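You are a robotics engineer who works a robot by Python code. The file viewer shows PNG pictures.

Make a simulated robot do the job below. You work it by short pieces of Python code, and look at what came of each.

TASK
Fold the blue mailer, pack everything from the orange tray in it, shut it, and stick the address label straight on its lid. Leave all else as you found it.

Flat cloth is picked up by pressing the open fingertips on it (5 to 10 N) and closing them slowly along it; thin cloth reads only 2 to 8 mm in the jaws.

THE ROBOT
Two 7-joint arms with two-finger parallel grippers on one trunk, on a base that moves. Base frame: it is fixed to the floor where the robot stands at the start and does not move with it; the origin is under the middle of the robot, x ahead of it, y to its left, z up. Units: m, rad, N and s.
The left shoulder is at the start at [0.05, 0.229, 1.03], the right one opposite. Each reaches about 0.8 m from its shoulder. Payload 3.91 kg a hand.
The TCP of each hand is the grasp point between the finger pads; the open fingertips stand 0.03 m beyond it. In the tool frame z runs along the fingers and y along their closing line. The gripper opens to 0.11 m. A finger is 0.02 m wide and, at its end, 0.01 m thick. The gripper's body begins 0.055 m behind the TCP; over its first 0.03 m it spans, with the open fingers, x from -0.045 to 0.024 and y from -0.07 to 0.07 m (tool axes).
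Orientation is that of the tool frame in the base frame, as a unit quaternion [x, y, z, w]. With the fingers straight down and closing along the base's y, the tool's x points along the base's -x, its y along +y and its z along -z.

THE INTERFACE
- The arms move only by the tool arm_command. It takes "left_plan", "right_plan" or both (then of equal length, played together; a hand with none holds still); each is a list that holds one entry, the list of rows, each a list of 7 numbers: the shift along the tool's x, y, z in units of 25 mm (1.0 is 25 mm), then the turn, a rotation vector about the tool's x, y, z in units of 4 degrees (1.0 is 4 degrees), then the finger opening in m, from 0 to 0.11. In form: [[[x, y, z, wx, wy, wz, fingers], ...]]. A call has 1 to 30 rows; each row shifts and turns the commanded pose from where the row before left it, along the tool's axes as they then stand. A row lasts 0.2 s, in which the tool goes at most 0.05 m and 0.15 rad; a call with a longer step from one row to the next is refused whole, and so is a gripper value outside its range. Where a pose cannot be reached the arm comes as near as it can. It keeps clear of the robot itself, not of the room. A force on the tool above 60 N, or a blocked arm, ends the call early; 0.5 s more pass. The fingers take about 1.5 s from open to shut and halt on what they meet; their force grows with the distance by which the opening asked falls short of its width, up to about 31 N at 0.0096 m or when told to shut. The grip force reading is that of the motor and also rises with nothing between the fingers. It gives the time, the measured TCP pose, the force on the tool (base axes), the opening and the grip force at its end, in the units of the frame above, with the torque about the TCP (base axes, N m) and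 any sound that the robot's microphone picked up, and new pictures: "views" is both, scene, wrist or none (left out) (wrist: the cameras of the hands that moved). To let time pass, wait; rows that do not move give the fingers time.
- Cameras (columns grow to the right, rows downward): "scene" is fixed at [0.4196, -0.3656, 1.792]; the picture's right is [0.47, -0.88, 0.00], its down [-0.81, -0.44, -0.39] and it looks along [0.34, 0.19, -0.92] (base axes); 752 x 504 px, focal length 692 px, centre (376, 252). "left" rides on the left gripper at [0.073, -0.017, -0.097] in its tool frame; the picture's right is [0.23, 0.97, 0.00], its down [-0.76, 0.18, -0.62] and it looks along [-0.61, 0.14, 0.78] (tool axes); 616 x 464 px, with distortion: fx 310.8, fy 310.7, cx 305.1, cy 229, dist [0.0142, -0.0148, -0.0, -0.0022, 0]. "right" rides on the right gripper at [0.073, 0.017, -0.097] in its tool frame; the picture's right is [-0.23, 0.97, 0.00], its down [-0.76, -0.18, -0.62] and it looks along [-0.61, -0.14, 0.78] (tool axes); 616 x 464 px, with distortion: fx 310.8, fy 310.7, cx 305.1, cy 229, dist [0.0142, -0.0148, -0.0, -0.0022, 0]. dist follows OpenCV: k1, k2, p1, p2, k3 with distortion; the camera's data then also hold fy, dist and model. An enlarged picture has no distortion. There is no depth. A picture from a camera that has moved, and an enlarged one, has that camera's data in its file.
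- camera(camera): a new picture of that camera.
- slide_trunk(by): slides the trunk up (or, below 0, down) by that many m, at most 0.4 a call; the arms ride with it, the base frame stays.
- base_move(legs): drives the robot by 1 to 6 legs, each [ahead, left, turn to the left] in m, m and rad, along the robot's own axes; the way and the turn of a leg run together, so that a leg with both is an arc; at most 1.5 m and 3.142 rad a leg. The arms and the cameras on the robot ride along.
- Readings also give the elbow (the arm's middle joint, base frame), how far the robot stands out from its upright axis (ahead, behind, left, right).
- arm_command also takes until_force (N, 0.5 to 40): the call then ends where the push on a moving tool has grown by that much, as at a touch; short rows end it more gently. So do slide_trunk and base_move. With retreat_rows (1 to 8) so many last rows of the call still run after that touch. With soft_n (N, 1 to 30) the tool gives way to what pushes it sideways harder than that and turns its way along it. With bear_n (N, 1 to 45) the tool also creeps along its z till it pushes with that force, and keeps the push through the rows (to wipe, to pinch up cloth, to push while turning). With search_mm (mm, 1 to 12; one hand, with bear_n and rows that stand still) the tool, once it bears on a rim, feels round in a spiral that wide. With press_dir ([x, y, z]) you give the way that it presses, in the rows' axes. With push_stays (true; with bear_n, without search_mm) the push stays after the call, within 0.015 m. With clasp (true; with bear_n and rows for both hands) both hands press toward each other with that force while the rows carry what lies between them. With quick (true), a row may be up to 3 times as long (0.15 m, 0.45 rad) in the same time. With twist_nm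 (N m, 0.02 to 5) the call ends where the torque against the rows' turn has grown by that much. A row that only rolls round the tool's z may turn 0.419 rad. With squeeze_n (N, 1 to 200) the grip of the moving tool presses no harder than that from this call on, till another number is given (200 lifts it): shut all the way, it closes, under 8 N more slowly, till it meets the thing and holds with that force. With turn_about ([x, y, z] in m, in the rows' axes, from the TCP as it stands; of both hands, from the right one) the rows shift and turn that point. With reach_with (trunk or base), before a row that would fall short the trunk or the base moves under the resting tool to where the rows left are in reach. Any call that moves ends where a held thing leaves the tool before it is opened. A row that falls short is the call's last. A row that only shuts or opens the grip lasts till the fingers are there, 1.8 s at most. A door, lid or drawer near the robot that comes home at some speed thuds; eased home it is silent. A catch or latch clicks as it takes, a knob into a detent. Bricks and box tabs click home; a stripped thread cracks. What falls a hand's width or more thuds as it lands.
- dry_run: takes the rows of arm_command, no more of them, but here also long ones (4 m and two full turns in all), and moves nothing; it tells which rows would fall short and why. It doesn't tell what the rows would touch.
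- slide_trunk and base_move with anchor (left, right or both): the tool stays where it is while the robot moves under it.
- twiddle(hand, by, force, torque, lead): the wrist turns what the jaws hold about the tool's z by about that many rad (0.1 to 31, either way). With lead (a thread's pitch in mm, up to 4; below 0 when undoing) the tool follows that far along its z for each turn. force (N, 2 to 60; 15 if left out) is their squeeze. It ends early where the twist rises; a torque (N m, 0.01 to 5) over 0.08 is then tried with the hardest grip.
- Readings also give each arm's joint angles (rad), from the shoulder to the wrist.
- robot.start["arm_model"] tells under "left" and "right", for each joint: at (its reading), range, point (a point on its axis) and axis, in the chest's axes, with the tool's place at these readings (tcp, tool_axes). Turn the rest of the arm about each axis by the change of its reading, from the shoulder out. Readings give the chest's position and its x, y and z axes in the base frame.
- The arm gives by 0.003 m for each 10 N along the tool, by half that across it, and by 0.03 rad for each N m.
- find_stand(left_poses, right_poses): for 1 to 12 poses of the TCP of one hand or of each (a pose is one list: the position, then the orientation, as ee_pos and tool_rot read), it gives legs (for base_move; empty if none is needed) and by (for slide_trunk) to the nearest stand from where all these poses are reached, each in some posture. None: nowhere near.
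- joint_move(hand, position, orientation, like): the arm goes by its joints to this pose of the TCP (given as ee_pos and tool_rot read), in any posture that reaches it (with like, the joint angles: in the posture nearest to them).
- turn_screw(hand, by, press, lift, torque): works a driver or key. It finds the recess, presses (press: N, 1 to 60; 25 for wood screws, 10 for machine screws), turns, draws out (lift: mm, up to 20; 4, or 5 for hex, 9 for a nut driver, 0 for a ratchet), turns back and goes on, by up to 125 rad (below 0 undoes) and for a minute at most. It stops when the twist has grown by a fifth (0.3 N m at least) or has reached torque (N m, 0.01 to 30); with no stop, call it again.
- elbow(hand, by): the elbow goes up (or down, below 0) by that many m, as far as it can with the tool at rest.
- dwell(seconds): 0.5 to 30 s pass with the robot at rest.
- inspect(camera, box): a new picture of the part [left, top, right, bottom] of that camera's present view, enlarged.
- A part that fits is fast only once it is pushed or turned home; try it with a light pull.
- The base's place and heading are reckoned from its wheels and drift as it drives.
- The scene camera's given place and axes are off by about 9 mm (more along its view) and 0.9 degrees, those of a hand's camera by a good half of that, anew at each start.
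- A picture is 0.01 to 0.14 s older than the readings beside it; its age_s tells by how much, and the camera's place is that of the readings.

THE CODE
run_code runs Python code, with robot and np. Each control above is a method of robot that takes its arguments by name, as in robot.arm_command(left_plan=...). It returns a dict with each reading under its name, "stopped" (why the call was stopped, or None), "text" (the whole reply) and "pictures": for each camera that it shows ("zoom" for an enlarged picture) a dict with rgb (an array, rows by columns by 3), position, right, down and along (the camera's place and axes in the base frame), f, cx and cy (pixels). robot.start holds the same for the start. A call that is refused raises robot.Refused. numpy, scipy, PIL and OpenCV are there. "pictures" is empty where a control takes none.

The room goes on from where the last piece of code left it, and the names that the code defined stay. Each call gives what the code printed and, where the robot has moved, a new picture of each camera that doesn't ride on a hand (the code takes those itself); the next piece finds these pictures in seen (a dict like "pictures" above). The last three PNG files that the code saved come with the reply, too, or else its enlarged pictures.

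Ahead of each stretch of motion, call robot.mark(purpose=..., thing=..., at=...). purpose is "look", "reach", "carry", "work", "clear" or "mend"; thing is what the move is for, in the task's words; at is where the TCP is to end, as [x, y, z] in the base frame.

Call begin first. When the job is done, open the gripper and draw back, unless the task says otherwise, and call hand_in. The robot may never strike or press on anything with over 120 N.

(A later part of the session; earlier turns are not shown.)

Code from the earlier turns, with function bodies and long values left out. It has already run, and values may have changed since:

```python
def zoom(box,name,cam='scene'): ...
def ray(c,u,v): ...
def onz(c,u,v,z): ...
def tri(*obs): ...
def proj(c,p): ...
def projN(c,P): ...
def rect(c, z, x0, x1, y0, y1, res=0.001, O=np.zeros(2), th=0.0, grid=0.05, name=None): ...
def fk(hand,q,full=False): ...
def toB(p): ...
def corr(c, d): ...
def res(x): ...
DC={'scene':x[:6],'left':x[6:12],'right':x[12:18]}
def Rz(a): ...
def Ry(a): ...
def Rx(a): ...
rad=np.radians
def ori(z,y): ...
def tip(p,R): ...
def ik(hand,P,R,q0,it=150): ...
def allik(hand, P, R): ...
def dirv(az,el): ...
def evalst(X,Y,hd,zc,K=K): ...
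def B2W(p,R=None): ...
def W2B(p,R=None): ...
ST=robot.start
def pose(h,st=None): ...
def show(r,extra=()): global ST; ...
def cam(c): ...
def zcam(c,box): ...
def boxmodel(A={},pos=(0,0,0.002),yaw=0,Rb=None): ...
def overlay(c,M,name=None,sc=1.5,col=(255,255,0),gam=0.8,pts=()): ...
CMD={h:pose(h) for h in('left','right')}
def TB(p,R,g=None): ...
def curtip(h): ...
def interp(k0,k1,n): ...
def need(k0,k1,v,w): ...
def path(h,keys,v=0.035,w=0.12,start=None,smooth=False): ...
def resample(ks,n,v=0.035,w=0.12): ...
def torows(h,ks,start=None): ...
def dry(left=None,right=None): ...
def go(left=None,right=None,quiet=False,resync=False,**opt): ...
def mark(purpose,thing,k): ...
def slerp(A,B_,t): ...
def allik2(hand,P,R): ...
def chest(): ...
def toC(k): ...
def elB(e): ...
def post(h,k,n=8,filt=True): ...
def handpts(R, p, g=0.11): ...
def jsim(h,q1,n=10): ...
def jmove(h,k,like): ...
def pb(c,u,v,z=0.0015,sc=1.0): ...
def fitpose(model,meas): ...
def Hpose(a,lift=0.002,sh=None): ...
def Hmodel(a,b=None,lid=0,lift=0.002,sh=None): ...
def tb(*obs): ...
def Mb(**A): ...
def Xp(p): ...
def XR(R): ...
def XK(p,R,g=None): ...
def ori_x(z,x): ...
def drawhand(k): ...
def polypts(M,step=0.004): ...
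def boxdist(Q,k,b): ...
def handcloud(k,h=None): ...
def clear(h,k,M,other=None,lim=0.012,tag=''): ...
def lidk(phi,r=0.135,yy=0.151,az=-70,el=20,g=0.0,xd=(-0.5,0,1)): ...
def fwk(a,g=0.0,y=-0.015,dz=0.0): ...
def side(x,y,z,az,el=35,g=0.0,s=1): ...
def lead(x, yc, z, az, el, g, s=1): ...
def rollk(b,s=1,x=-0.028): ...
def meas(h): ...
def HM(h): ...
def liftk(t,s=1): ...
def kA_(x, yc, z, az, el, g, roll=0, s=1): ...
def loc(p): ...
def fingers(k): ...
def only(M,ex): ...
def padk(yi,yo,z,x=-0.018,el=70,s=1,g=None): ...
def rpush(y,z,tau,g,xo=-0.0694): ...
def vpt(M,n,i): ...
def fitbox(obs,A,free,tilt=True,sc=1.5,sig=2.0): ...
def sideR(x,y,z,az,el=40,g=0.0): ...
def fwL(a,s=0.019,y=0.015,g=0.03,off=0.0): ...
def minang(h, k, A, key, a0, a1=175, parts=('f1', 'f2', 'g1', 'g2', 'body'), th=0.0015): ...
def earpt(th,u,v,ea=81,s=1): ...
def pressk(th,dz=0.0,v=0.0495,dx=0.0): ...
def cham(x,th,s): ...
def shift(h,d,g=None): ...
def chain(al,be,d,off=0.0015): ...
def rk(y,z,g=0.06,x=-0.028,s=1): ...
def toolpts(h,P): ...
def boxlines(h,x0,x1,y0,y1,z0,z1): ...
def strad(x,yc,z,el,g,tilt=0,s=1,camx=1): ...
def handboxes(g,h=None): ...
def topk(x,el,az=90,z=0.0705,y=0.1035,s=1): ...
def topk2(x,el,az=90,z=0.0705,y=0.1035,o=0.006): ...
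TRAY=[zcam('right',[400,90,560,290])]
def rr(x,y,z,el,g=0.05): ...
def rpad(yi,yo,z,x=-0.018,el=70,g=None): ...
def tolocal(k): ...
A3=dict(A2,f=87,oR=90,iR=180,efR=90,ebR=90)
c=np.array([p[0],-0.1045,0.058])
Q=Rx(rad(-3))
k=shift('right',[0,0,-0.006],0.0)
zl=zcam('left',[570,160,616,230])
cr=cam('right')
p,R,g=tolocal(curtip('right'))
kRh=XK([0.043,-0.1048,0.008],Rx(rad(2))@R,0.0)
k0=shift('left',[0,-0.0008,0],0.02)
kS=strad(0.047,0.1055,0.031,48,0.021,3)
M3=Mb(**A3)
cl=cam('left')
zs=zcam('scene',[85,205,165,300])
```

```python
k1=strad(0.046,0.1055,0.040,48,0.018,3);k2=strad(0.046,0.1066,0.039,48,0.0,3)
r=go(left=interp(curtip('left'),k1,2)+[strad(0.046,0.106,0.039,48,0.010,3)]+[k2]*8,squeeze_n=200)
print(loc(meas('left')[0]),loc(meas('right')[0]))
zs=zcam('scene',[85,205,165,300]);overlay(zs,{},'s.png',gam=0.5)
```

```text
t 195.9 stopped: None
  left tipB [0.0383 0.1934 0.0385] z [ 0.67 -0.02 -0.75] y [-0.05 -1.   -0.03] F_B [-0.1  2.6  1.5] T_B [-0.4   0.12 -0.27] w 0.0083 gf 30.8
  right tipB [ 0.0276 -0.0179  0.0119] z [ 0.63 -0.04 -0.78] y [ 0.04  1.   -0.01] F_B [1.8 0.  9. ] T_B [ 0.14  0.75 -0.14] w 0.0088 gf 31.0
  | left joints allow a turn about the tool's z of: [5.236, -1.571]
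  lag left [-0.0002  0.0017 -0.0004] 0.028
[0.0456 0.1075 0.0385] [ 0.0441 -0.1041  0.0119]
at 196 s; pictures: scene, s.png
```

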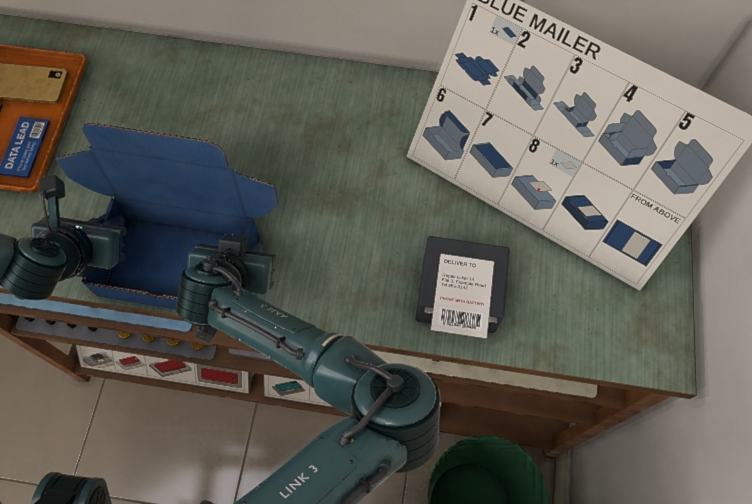

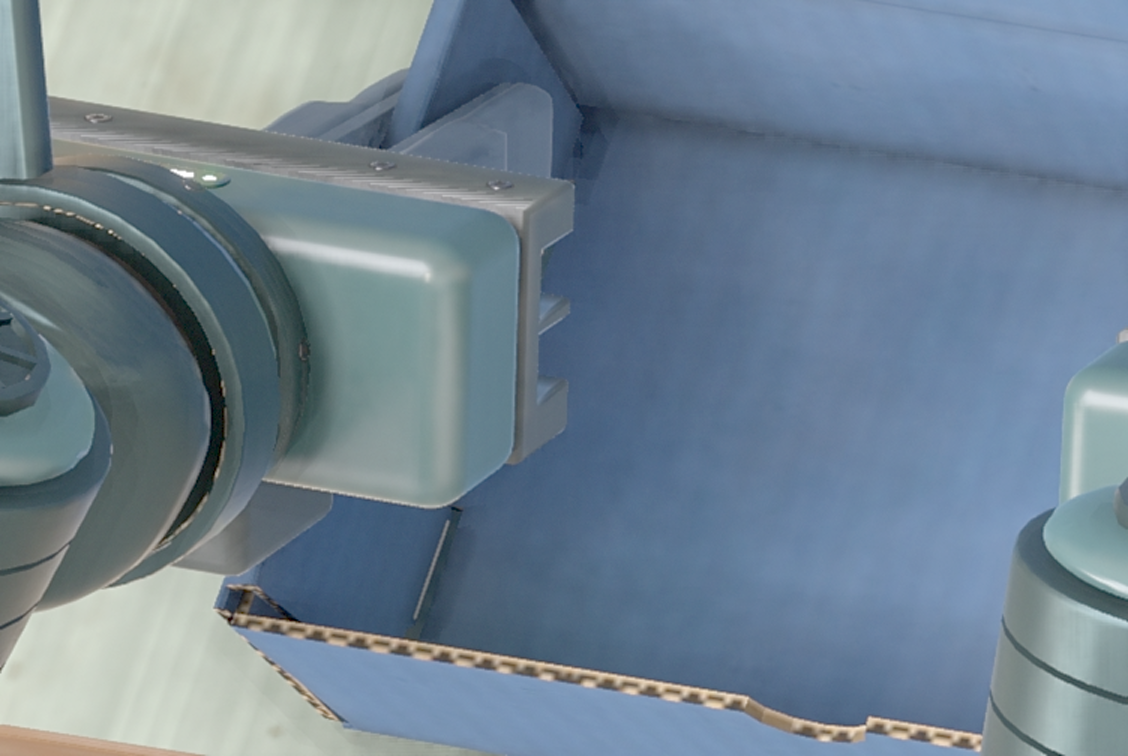

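```python
kend=strad(0.046,0.1072,0.012,48,0.0,3)
mark('work','blue mailer left wall top',strad(0.046,0.107,0.028,48,0.0,3))
r=go(left=[k2,k2]+path('left',[kend],v=0.002),squeeze_n=12,until_force=38)
print(loc(meas('left')[0]),loc(meas('right')[0]))
zs=zcam('scene',[85,205,165,300]);overlay(zs,{},'s.png',gam=0.5)
```

```text
t 199.5 stopped: None
  left tipB [0.039  0.1918 0.0247] z [ 0.65 -0.02 -0.76] y [-0.05 -1.   -0.02] F_B [-1.2 10.5 33.6] T_B [-0.34  1.36 -0.38] w 0.0101 gf 12.8
  right tipB [ 0.0278 -0.0182  0.0136] z [ 0.63 -0.04 -0.78] y [ 0.05  1.   -0.01] F_B [ 6.2 -0.3  7.6] T_B [ 0.11  0.78 -0.26] w 0.0088 gf 30.6
  | left joints allow a turn about the tool's z of: [5.236, -1.396]
  | heard: click, click
  lag left [ 0.0009 -0.0005  0.0132] 0.036
[0.0464 0.1059 0.0247] [ 0.0444 -0.1044  0.0136]
at 200 s; pictures: scene, s.png
```

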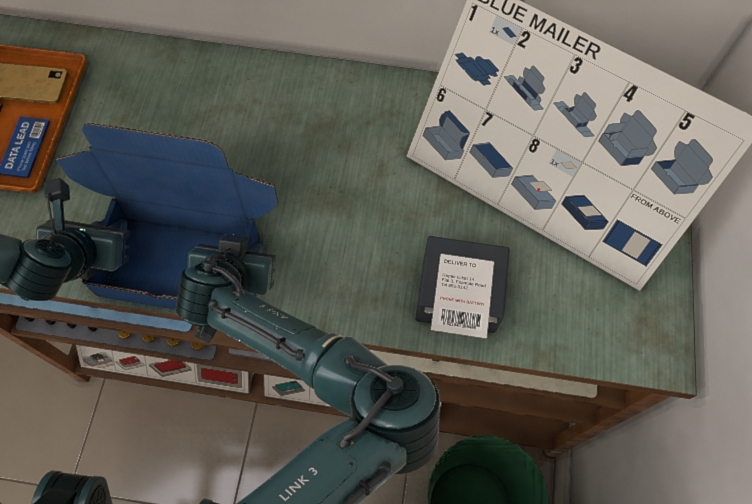

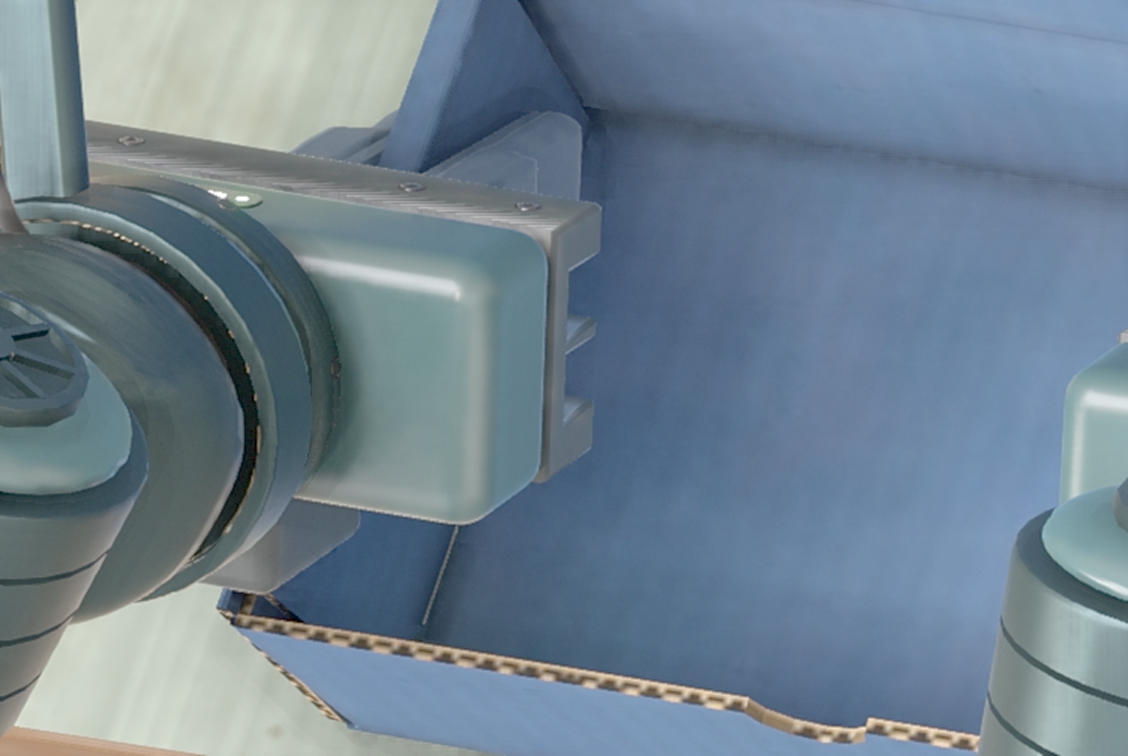

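```python
zt=zcam('scene',[0,35,110,200]);overlay(zt,{},'t.png',gam=0.8)
zt2=zcam('scene',[0,50,80,125]);overlay(zt2,{},'t2.png',gam=0.8)
print(zt['rgb'].shape, robot.start['stands out'], robot.start['chest position'])
```

```text
(504, 752, 3) [0.459, 0.295, 0.373, 0.519] [-0.0009, 0.0004, 1.0299]
at 200 s; pictures: t.png, t2.png
```

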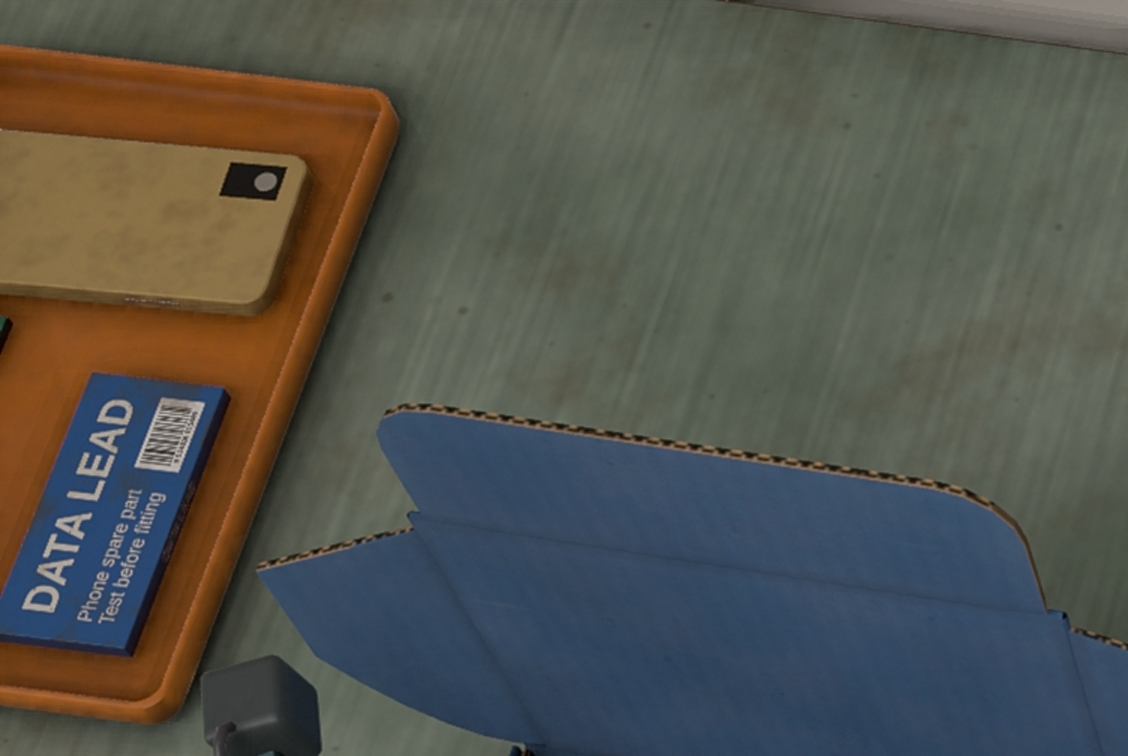

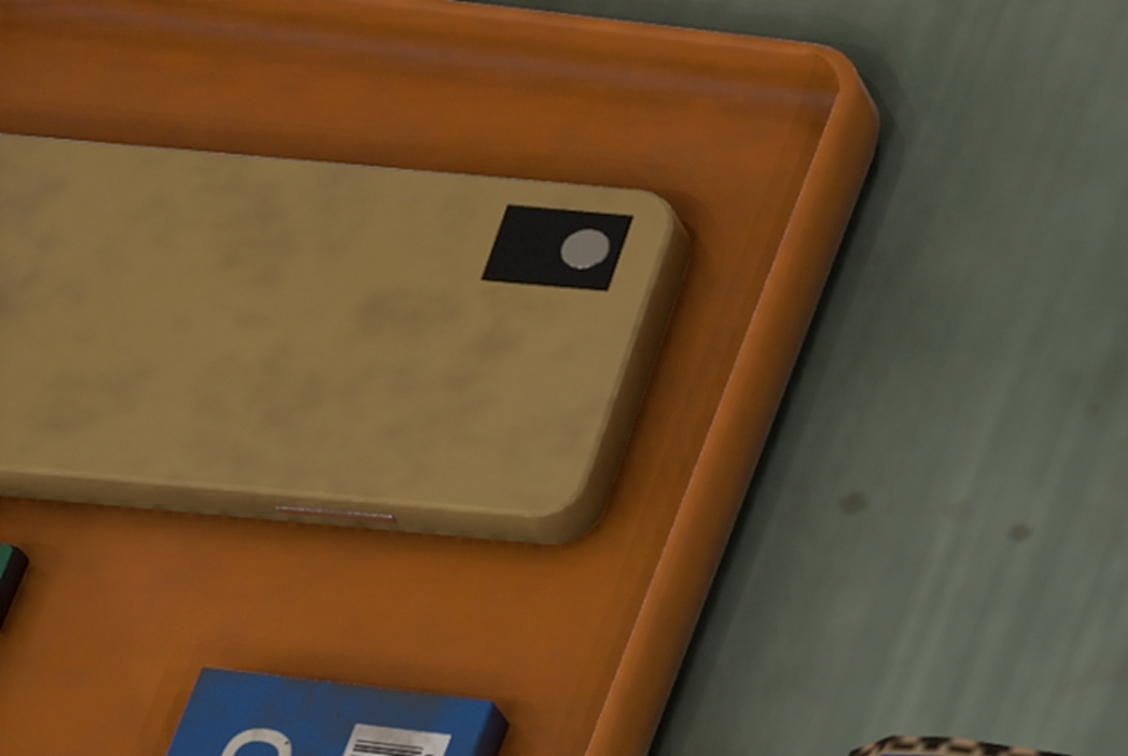

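```python
T0=TRAY[0]
print('lead FL',tb((zt,92,373,1.5),(T0,391,516,1.5)))
print('lead FR',tb((zt,222,388,1.5),(T0,294,579,1.5)))
print('lead NR',tb((zt,124,648,1.5),(T0,299,313,1.5)))
print('lead NR bottom',tb((zt,134,656,1.5),(T0,283,309,1.5)))
print('batt FR',tb((zt2,12,545,1.5),(T0,457,502,1.5)))
for z in(0.012,0.016): print(z,'lead NL',pb(T0,417,247,z,1.5))
for z in(0.008,0.012): print(z,'batt',[pb(T0,u,v,z,1.5).round(3) for u,v in((531,364),(472,400),(457,502),(513,467))])
for z in(0.025,0.03): print(z,'chg',[pb(T0,u,v,z,1.5).round(3) for u,v in((583,178),(497,230),(492,361),(570,303))])
print('chg bottom',[pb(T0,u,v,0.003,1.5).round(3) for u,v in((455,224),(451,345),(542,168))])
for z in(0.012,): print('phone',[pb(zt2,u,v,z,1.5).round(4) for u,v in((0,134),(640,189),(672,225),(587,485),(540,514),(0,471))],[pb(T0,u,v,z,1.5).round(3) for u,v in((541,480),(524,590))])
print('tray',[pb(zt,u,v,0.015,1.5).round(3) for u,v in((385,97),(160,705),(0,48))],[pb(T0,u,v,0.015,1.5).round(3) for u,v in((645,70),(260,285),(545,585))])
```

```text
lead FL (array([0.2144, 0.4078, 0.0153]), 0.0015)
lead FR (array([0.2136, 0.3601, 0.0152]), 0.0009)
lead NR (array([0.1072, 0.3631, 0.0129]), 0.0008)
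lead NR bottom (array([0.1066, 0.3613, 0.0086]), 0.0008)
batt FR (array([0.2362, 0.449 , 0.012 ]), 0.0015)
0.012 lead NL [0.1098 0.4121 0.012 ]
0.016 lead NL [0.106  0.4067 0.016 ]
0.008 batt [array([0.195, 0.486, 0.008]), array([0.194, 0.454, 0.008]), array([0.243, 0.454, 0.008]), array([0.245, 0.486, 0.008])]
0.012 batt [array([0.19 , 0.479, 0.012]), array([0.188, 0.448, 0.012]), array([0.237, 0.448, 0.012]), array([0.239, 0.479, 0.012])]
0.025 chg [array([0.108, 0.468, 0.025]), array([0.108, 0.429, 0.025]), array([0.159, 0.436, 0.025]), array([0.156, 0.473, 0.025])]
0.03 chg [array([0.103, 0.459, 0.03 ]), array([0.103, 0.422, 0.03 ]), array([0.153, 0.428, 0.03 ]), array([0.149, 0.465, 0.03 ])]
chg bottom [array([0.118, 0.441, 0.003]), array([0.168, 0.446, 0.003]), array([0.117, 0.482, 0.003])]
phone [array([0.3162, 0.48  , 0.012 ]), array([0.3187, 0.3688, 0.012 ]), array([0.3121, 0.3612, 0.012 ]), array([0.2589, 0.3597, 0.012 ]), array([0.2523, 0.3657, 0.012 ]), array([0.2494, 0.4572, 0.012 ])] [array([0.258, 0.5  , 0.012]), array([0.326, 0.503, 0.012])]
tray [array([0.347, 0.34 , 0.015]), array([0.085, 0.343, 0.015]), array([0.351, 0.49 , 0.015])] [array([0.091, 0.507, 0.015]), array([0.089, 0.345, 0.015]), array([0.327, 0.513, 0.015])]
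at 200 s; pictures: none, as the robot has not moved
```

```python
def basepose():
    x,y,h=ST['robot x, y, heading'];return W2B([x,y,0])[:2],np.degrees(h)-21.05
print(basepose())
def virt(k,c1,h1,dz=0):
    c0,h0=basepose();Q=Rz(rad(h0-h1));return (np.r_[c0,0]+Q@(k[0]-np.r_[c1,dz]),Q@k[1],k[2])
def feas(h,k,c1,h1,dz=0,tag=''):
    P,R=toC(virt(k,c1,h1,dz));o=allik2(h,P,R);sg=1 if h=='left' else -1
    o=[a for a in o if a[2][1]*sg>0.1 and (a[1][5]>0)==(h=='left')];o.sort(key=lambda a:-a[0])
    print(tag,h,len(o),('m%.2f'%o[0][0],o[0][1].round(2)) if o else None)
import time;t=time.time()
c1=(-0.385,0.17);h1=-20
V=lambda x:ori_x([0,0,-1],x)
feas('left',TB([0.284,0.431,0.005],V([0,-1,0]),0.08),c1,h1,tag='phone')
feas('left',TB([0.284,0.431,0.06],V([0,-1,0]),0.08),c1,h1,tag='phone up')
feas('left',TB([0.03,0.11,0.005],V([0,-1,0]),0.08),c1,h1,tag='place')
feas('left',TB([0.21,0.465,0.005],V([-1,0,0]),0.08),c1,h1,tag='batt')
feas('left',TB([0.03,0.07,0.015],V([-1,0,0]),0.08),c1,h1,tag='place lead')
print(time.time()-t)
```

```text
(array([-0.4984,  0.1692]), np.float64(-4.72070283877154))
phone left 43 ('m0.79', array([ 1.31,  0.84, -1.7 ,  0.83, -1.48,  1.22, -1.24]))
phone up left 43 ('m0.70', array([ 1.44,  0.91, -1.74,  0.94, -1.48,  1.31, -1.19]))
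place left 20 ('m0.72', array([ 1.37,  0.47, -1.84,  1.73, -1.81,  1.25,  0.1 ]))
batt left 40 ('m0.39', array([ 1.59, -0.01,  2.16,  1.31,  1.37,  1.01,  2.26]))
place lead left 21 ('m0.71', array([ 1.37,  0.36, -1.79,  1.63, -1.78,  1.3 , -1.47]))
0.35013866424560547
at 200 s; pictures: none, as the robot has not moved
```

```python
def wk(x,y,z,az,el=20,s=1,camx=(-1,0,0),g=0.0): return XK([x,s*y,z],ori_x(dirv(az*s,el),camx),g)
def flapk(th,ph,s=1,v=0.032,y=0.076,cs_=-1,g=0.0,b=87):
    H=np.array([0.0665+0.0625*np.cos(rad(b)),0,0.0015+0.0625*np.sin(rad(b))]);u=np.array([-np.cos(rad(th)),0,np.sin(rad(th))]);f=np.array([-np.cos(rad(th-ph)),0,np.sin(rad(th-ph))])
    return XK(H+0.129*u+v*f+[0,s*y,0],ori_x([0,-s,0],cs_*f),g)
for s,h in((1,'left'),(-1,'right')):
    for k,t in((wk(0.092,0.143,0.122,-80,s=s),'w0'),(wk(0.018,0.095,0.122,-80,s=s),'w3'),(wk(0.058,0.052,0.122,-65,s=s),'w5'),(flapk(93,0,s),'f0'),(flapk(60,60,s),'f1'),(flapk(20,97,s),'f2')):
        feas(h,k,c1,h1,tag=t)
for xx in(1,-1): feas('right',TB([-0.055,-0.335,0.062],ori_x(dirv(0,10),[0,xx,0]),0.02),c1,h1,tag='label')
for xx in(1,-1): feas('right',XK([-0.035,0,0.075],ori_x(dirv(0,15),[0,xx,0]),0.02),c1,h1,tag='label on')
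feas('right',XK([-0.03,0,0.09],ori_x(dirv(0,70),[-1,0,-1]),0.0),c1,h1,tag='press')
feas('left',XK([-0.03,0.1045,0.03],ori_x(dirv(0,60),[-1,0,-1]),0.0),c1,h1,tag='clampL')
feas('right',XK([-0.03,-0.1045,0.03],ori_x(dirv(0,60),[-1,0,-1]),0.0),c1,h1,tag='clampR')
print(ST['left_joint angles'],ST['right_joint angles'])
```

```text
w0 left 31 ('m0.44', array([ 1.48,  1.37, -2.12,  1.94,  0.15,  0.45,  2.45]))
w3 left 29 ('m0.31', array([-0.21,  0.12,  0.3 ,  2.21, -1.82,  1.48, -2.66]))
w5 left 23 ('m0.28', array([-0.2 ,  0.05,  0.12,  2.24, -2.16,  1.2 , -2.57]))
f0 left 31 ('m0.58', array([ 0.11,  0.3 ,  0.2 ,  1.94, -1.37,  1.38,  2.15]))
f1 left 24 ('m0.33', array([-0.26,  0.11,  0.28,  2.18, -1.43,  1.45,  0.38]))
f2 left 26 ('m0.54', array([-0.43,  0.17,  0.16,  1.97, -1.35,  1.34, -1.35]))
w0 right 26 ('m0.71', array([ 0.83,  0.53, -0.85,  1.18,  2.11, -1.3 ,  0.04]))
w3 right 21 ('m0.85', array([ 0.59,  0.64, -0.75,  1.62,  1.98, -1.16,  0.22]))
w5 right 26 ('m0.78', array([ 0.79,  0.7 , -1.14,  1.74,  1.97, -0.61,  0.33]))
f0 right 21 ('m0.56', array([ 0.79,  0.35, -0.65,  1.21,  2.23, -1.45, -1.35]))
f1 right 15 ('m0.21', array([ 0.29,  0.1 , -0.06,  1.62,  1.77, -1.8 , -2.8 ]))
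f2 right 19 ('m0.62', array([ 0.33,  0.55, -0.67,  1.46,  2.24, -1.38,  1.65]))
label right 44 ('m0.78', array([ 0.53,  1.36, -1.39,  1.73, -1.69, -0.62, -1.79]))
label right 36 ('m0.78', array([ 0.53,  1.36, -1.39,  1.73, -1.69, -0.62,  1.35]))
label on right 26 ('m0.41', array([-0.24,  0.21, -1.  ,  2.1 , -1.06, -0.83,  2.55]))
label on right 31 ('m0.41', array([ 0.67,  0.35, -1.85,  2.1 , -0.76, -1.58, -0.  ]))
press right 23 ('m0.46', array([ 1.82,  0.06, -2.08,  2.05,  1.18, -1.07,  1.82]))
clampL left 21 ('m0.14', array([-0.36, -0.12, -0.48,  2.37,  2.56,  1.63, -2.65]))
clampR right 28 ('m0.32', array([ 1.58,  0.44, -2.22,  2.19,  0.58, -1.12,  1.84]))
[1.6, 0.234, -2.262, 1.705, -2.487, 1.059, 2.004] [1.178, 0.665, -1.733, 1.772, 0.449, -1.077, 1.456]
at 200 s; pictures: none, as the robot has not moved
```

```python
BPa=dict(pos=(-0.0115,0.0885,0.0015),yaw=-2.5);BPb=dict(pos=(0.04,0.09,0.0015),yaw=-7)
BP=dict(BPa);lR=tolocal(meas('right'));lL=tolocal(meas('left'))
lRc=(lR[0]+[0,0,-0.0005],Rz(rad(-BP['yaw']))@curtip('right')[1],0.0)
def invvirt(k,c1,h1,t=1.0):
    c0,h0=basepose();c=c0+(np.array(c1)-c0)*t;Q=Rz(rad((h1-h0)*t));return (np.r_[c,0]+Q@(k[0]-np.r_[c0,0]),Q@k[1],k[2])
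Vph=ori_x(dirv(0,84),[0,-1,0])
kLpost=TB([0.15,0.40,0.16],ori_x(dirv(0,75),[0.3,-1,0]),0.085);kLpre=virt(kLpost,c1,h1);print(kLpre[0])
kc=curtip('left');kL0=(meas('left')[0]+[0,0,0.002],kc[1],0.024)
KL=[(kL0[0]+[-0.025,0.002,0.065],kc[1],0.026),(kL0[0]+[-0.06,0.08,0.12],slerp(kc[1],kLpre[1],0.3),0.05),kLpre]
pl=[kL0,kL0]+path('left',KL,start=kL0,smooth=True,w=0.13,v=0.04)
pr=[XK(*lRc)]*5
for i in range(5):
    t=(i+1)/5;BP=dict(pos=tuple(np.array(BPa['pos'])*(1-t)+t*np.array(BPb['pos'])),yaw=BPa['yaw']*(1-t)+t*BPb['yaw']);pr.append(XK(*lRc))
kRo=XK(lRc[0]+[0,0,0.001],lRc[1],0.024)
KR=[XK(lRc[0]+[-0.03,0,0.065],lRc[1],0.026),XK([-0.04,-0.115,0.12],lRc[1],0.01)]
pr+=[kRo,kRo]+path('right',KR,start=kRo,smooth=True)
A4=dict(A3,f=86.5,b=86.5);M4=Mb(**A4);print(len(pl),len(pr))
for t in np.linspace(0,1,6):
    clear('right',invvirt(pr[-1],c1,h1,t),M4,None,0.04,'R %.1f %s'%(t,invvirt(pr[-1],c1,h1,t)[0].round(3)));clear('left',invvirt(pl[-1],c1,h1,t),M4,None,0.04,'L %.1f'%t)
BPn=dict(BP);BP=dict(BPa);Mo=Mb(**A4);BP=BPn
for i,k in enumerate(pl[2:9]): clear('left',k,Mo,None,0.015,'l%d %s'%(i+2,k[0].round(3)))
dry(left=pl,right=pr)
```

```text
[-0.043   0.5321  0.16  ]
13 16
R 0.0 [-0.014 -0.019  0.12 ] bench 115 | 
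L 0.0 bench 148 | 
R 0.2 [-0.002 -0.045  0.12 ] bench 115 | 
L 0.2 bench 147 | 
R 0.4 [ 0.009 -0.069  0.12 ] bench 115 | 
L 0.4 bench 147 | 
R 0.6 [ 0.018 -0.094  0.12 ] bench 115 | 
L 0.6 bench 147 | 
R 0.8 [ 0.026 -0.117  0.12 ] bench 115 | 
L 0.8 bench 147 | 
R 1.0 [ 0.033 -0.14   0.12 ] bench 115 | 
L 1.0 bench 147 | 
l2 [0.025 0.194 0.062] bench 55 | f1-ebL 11, f1-oL 14, f1-iL 7, f2-ebL 14, f2-oL 11, g1-iL 10, g2-oL 13
l3 [0.011 0.206 0.095] bench 87 | 
l4 [-0.003  0.232  0.119] bench 110 | 
l5 [-0.014  0.265  0.134] bench 124 | 
l6 [-0.02   0.301  0.143] bench 132 | 
l7 [-0.025  0.339  0.148] bench 136 | 
l8 [-0.03   0.377  0.151] bench 139 | 
dry: every row is in reach
at 200 s; pictures: scene
```

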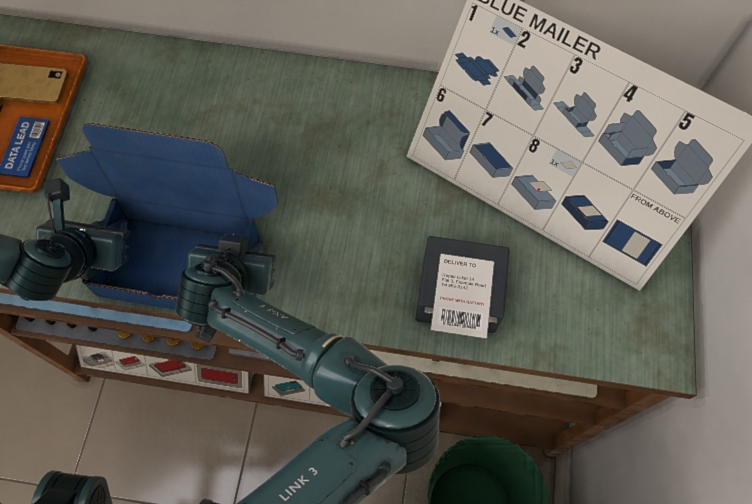

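```python
pl=[kL0]+pl;pr=pr[:1]+pr[:10]+[kRo]+pr[10:]
mark('clear','blue mailer',pl[-1])
r=go(left=pl,right=pr)
M4=Mb(**A4)
cl=cam('left');overlay(cl,M4,'l.png',gam=0.7)
cr=cam('right');overlay(cr,M4,'r.png',gam=0.7)
zs=zcam('scene',[40,70,340,330]);overlay(zs,M4,'s.png',sc=1.5)
```

```text
t 204.4 stopped: None
  left tipB [-0.0419  0.5334  0.1546] z [ 0.25  0.05 -0.97] y [-0.82 -0.51 -0.24] F_B [ 0.3 -0.9  0.7] T_B [-0.02  0.01 -0.04] w 0.0853 gf 0.0
  right tipB [-0.0147 -0.0164  0.1183] z [ 0.64 -0.09 -0.77] y [ 0.12  0.99 -0.01] F_B [-0.3  0.4  0. ] T_B [ 0.02 -0.04 -0.03] w 0.01 gf 0.1
  | left joints allow a turn about the tool's z of: [2.618, -3.316]
  | right joints allow a turn about the tool's z of: [2.793, -5.061]
  lag left [ 0.0011  0.0018 -0.0053] 0.015
  lag right [-0.0016  0.003  -0.0023] 0.028
at 204 s; pictures: scene, l.png, r.png, s.png
```

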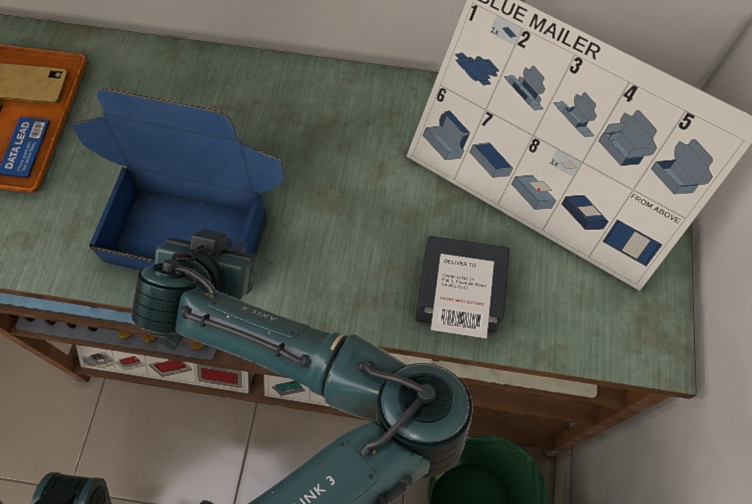

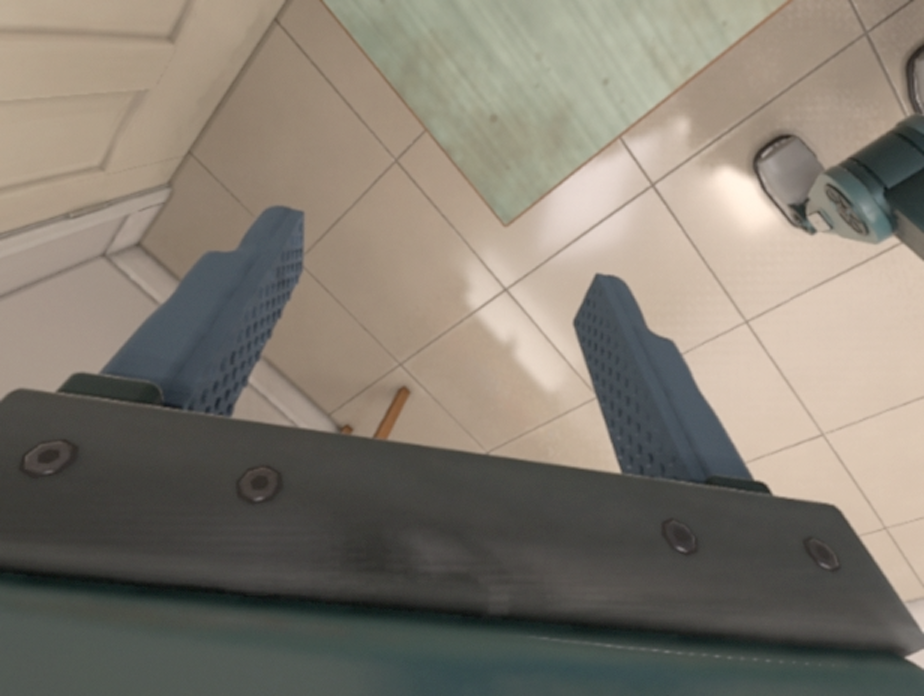

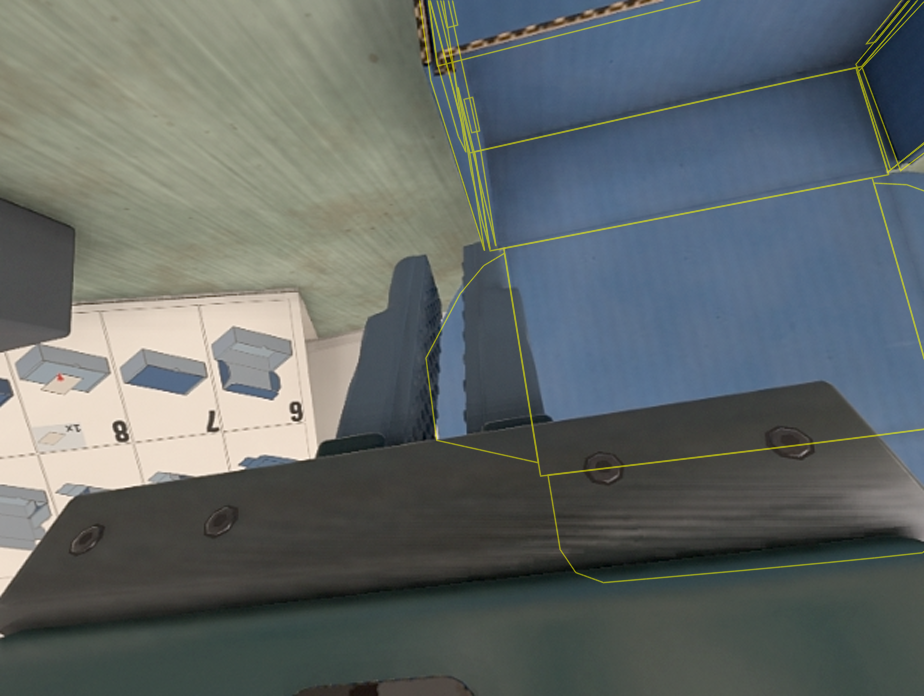

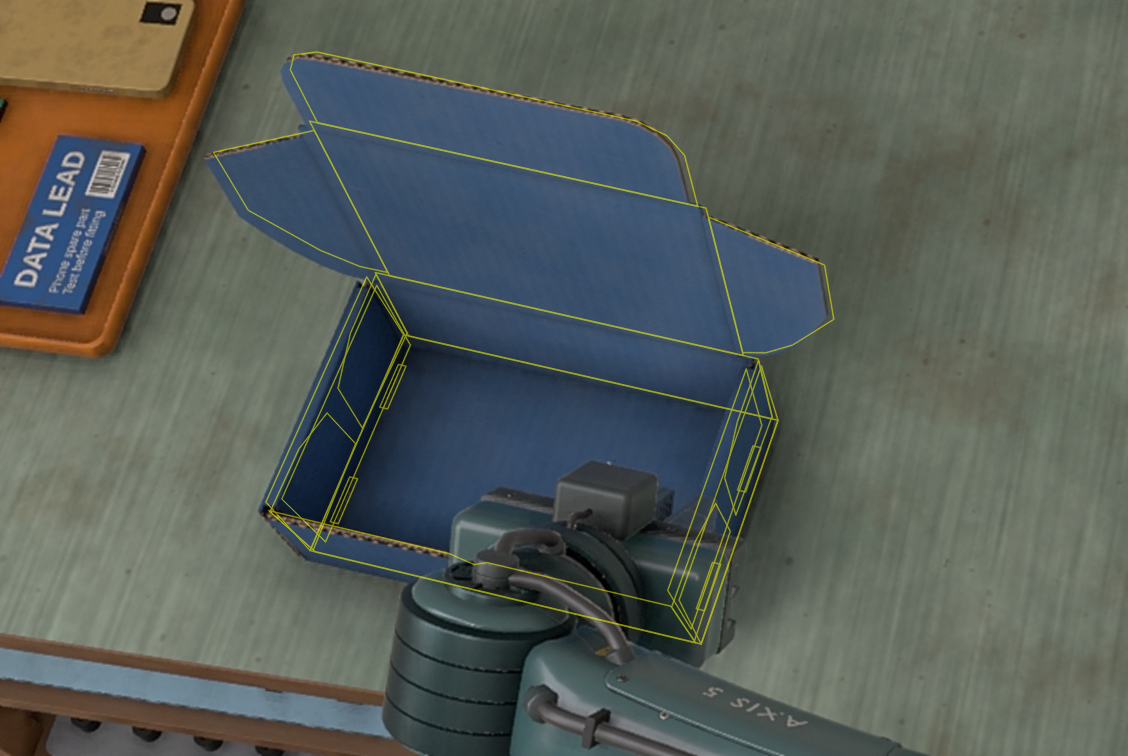

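```python
for h in('left','right'): CMD[h]=pose(h)
cs=cam('scene')
for z in(-0.2,-0.3,-0.4,-0.5):
    o=np.array([-0.0197,0.297,0.238]);d=np.array([-0.446,0.017,-0.917]);print(z,pb(cs,72,477,z),(o+d*(z-o[2])/d[2]).round(3))
print('toe',pb(cl,760,150,-0.78,1.5),pb(cl,910,70,-0.78,1.5),'bench corner',pb(cl,507,226,-0.001,1.5))
zk=zcam('scene',[0,300,300,504]);overlay(zk,{},'s.png',gam=0.7)
print(ST['stands out'])
```

```text
-0.2 [-0.321  0.249 -0.2  ] [-0.233  0.305 -0.2  ]
-0.3 [-0.317   0.2907 -0.3   ] [-0.281  0.307 -0.3  ]
-0.4 [-0.3129  0.3323 -0.4   ] [-0.33   0.309 -0.4  ]
-0.5 [-0.3089  0.374  -0.5   ] [-0.379  0.311 -0.5  ]
toe [-0.3772  0.3094 -0.78  ] [-0.4182  0.0705 -0.78  ] bench corner [-0.0638  0.5536 -0.001 ]
[0.508, 0.295, 0.596, 0.488]
at 204 s; pictures: s.png
```

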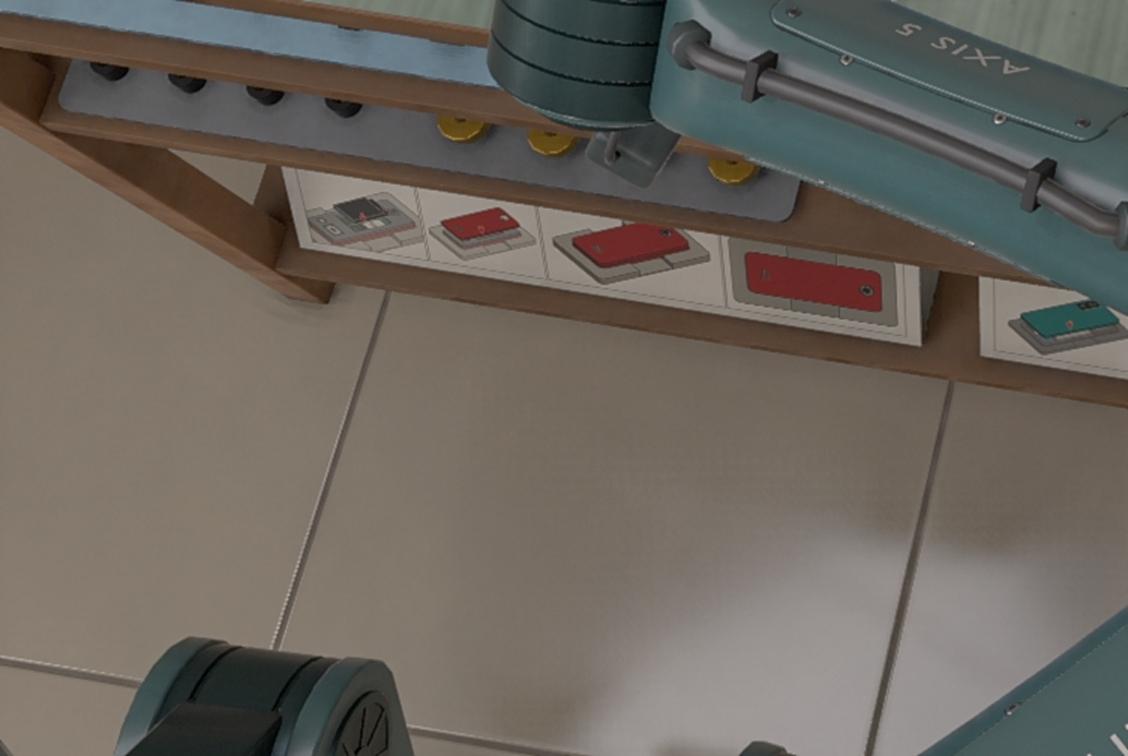

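```python
print(DC)
crA=cr;zsA=zs
mark('reach','phone',kLpost)
r=robot.base_move(legs=[[0.113,0.018,-0.267]]);show(r)
for h in('left','right'): CMD[h]=pose(h)
print(basepose(),ST['chest position'])
cl=cam('left');overlay(cl,M4,'l.png',gam=0.8)
cr=cam('right');overlay(cr,M4,'r.png',gam=0.7)
zs=zcam('scene',[40,70,340,330]);overlay(zs,M4,'s.png',sc=1.5)
```

```text
{'scene': array([0.0029, 0.0018, 0.0057, 0.0028, 0.011 , 0.0036]), 'left': array([ 0.0037,  0.0001,  0.0031, -0.001 ,  0.0008, -0.0031]), 'right': array([ 0.001 , -0.0002, -0.0044,  0.0018, -0.0038, -0.0051])}
t 206.0 stopped: None
  left tipB [0.1488 0.3955 0.154 ] z [ 0.25 -0.01 -0.97] y [-0.93 -0.28 -0.24] F_B [0.6 0.3 0.4] T_B [ 0.    0.   -0.01] w 0.0853 gf 0.1
  right tipB [ 0.0321 -0.1449  0.1193] z [ 0.59 -0.25 -0.77] y [ 0.37  0.93 -0.01] F_B [-0.7  0.1 -0.5] T_B [-0.01  0.    0.  ] w 0.01 gf 0.1
(array([-0.3877,  0.1637]), np.float64(-19.674901291686027)) [0.257, 0.0063, 1.1904]
at 206 s; pictures: scene, l.png, r.png, s.png
```

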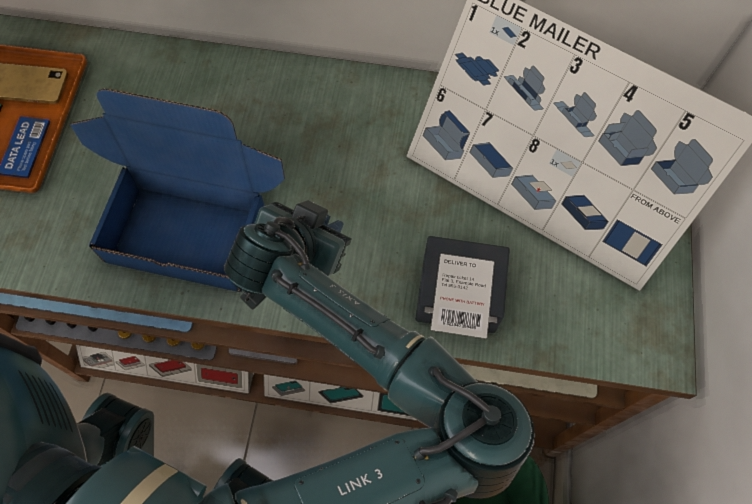

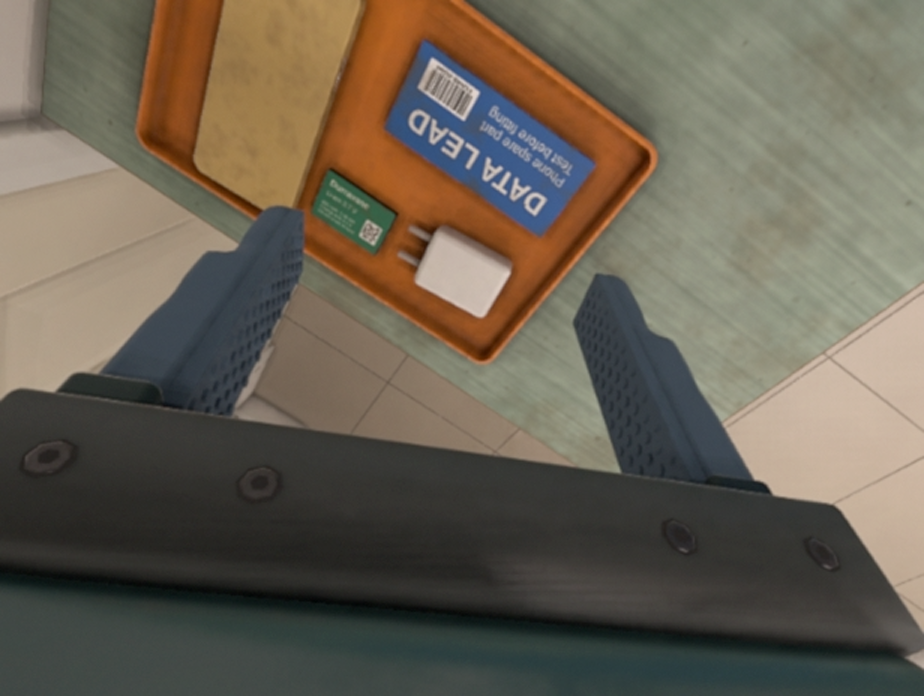

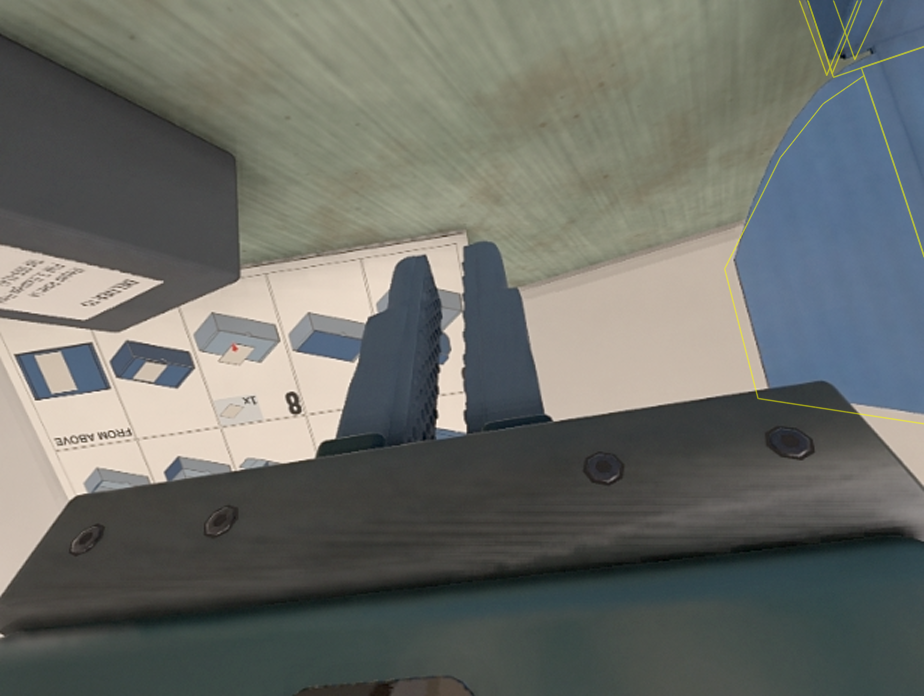

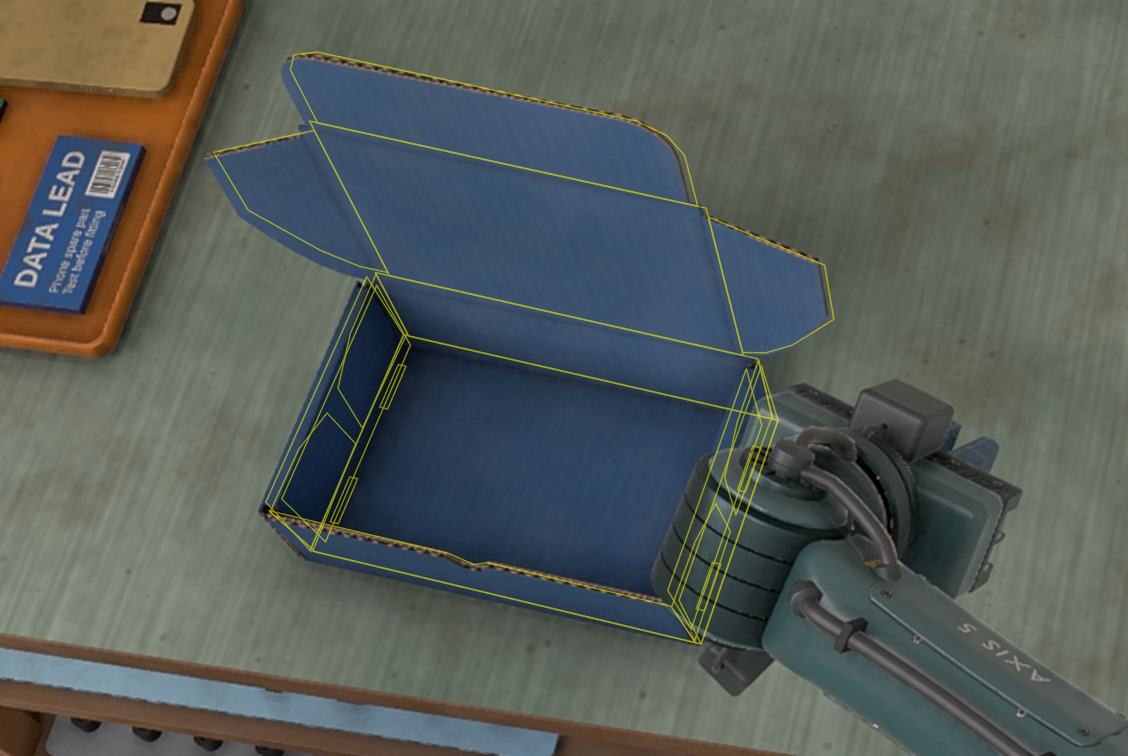

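```python
L1=zcam('left',[190,15,410,225]);overlay(L1,{},'l1.png',gam=0.9)
L2=zcam('left',[80,0,280,160]);overlay(L2,{},'l2.png',gam=0.9)
R1=zcam('right',[0,90,170,230]);overlay(R1,{},'r1.png',gam=0.9)
```

```text
at 206 s; pictures: l1.png, l2.png, r1.png
```

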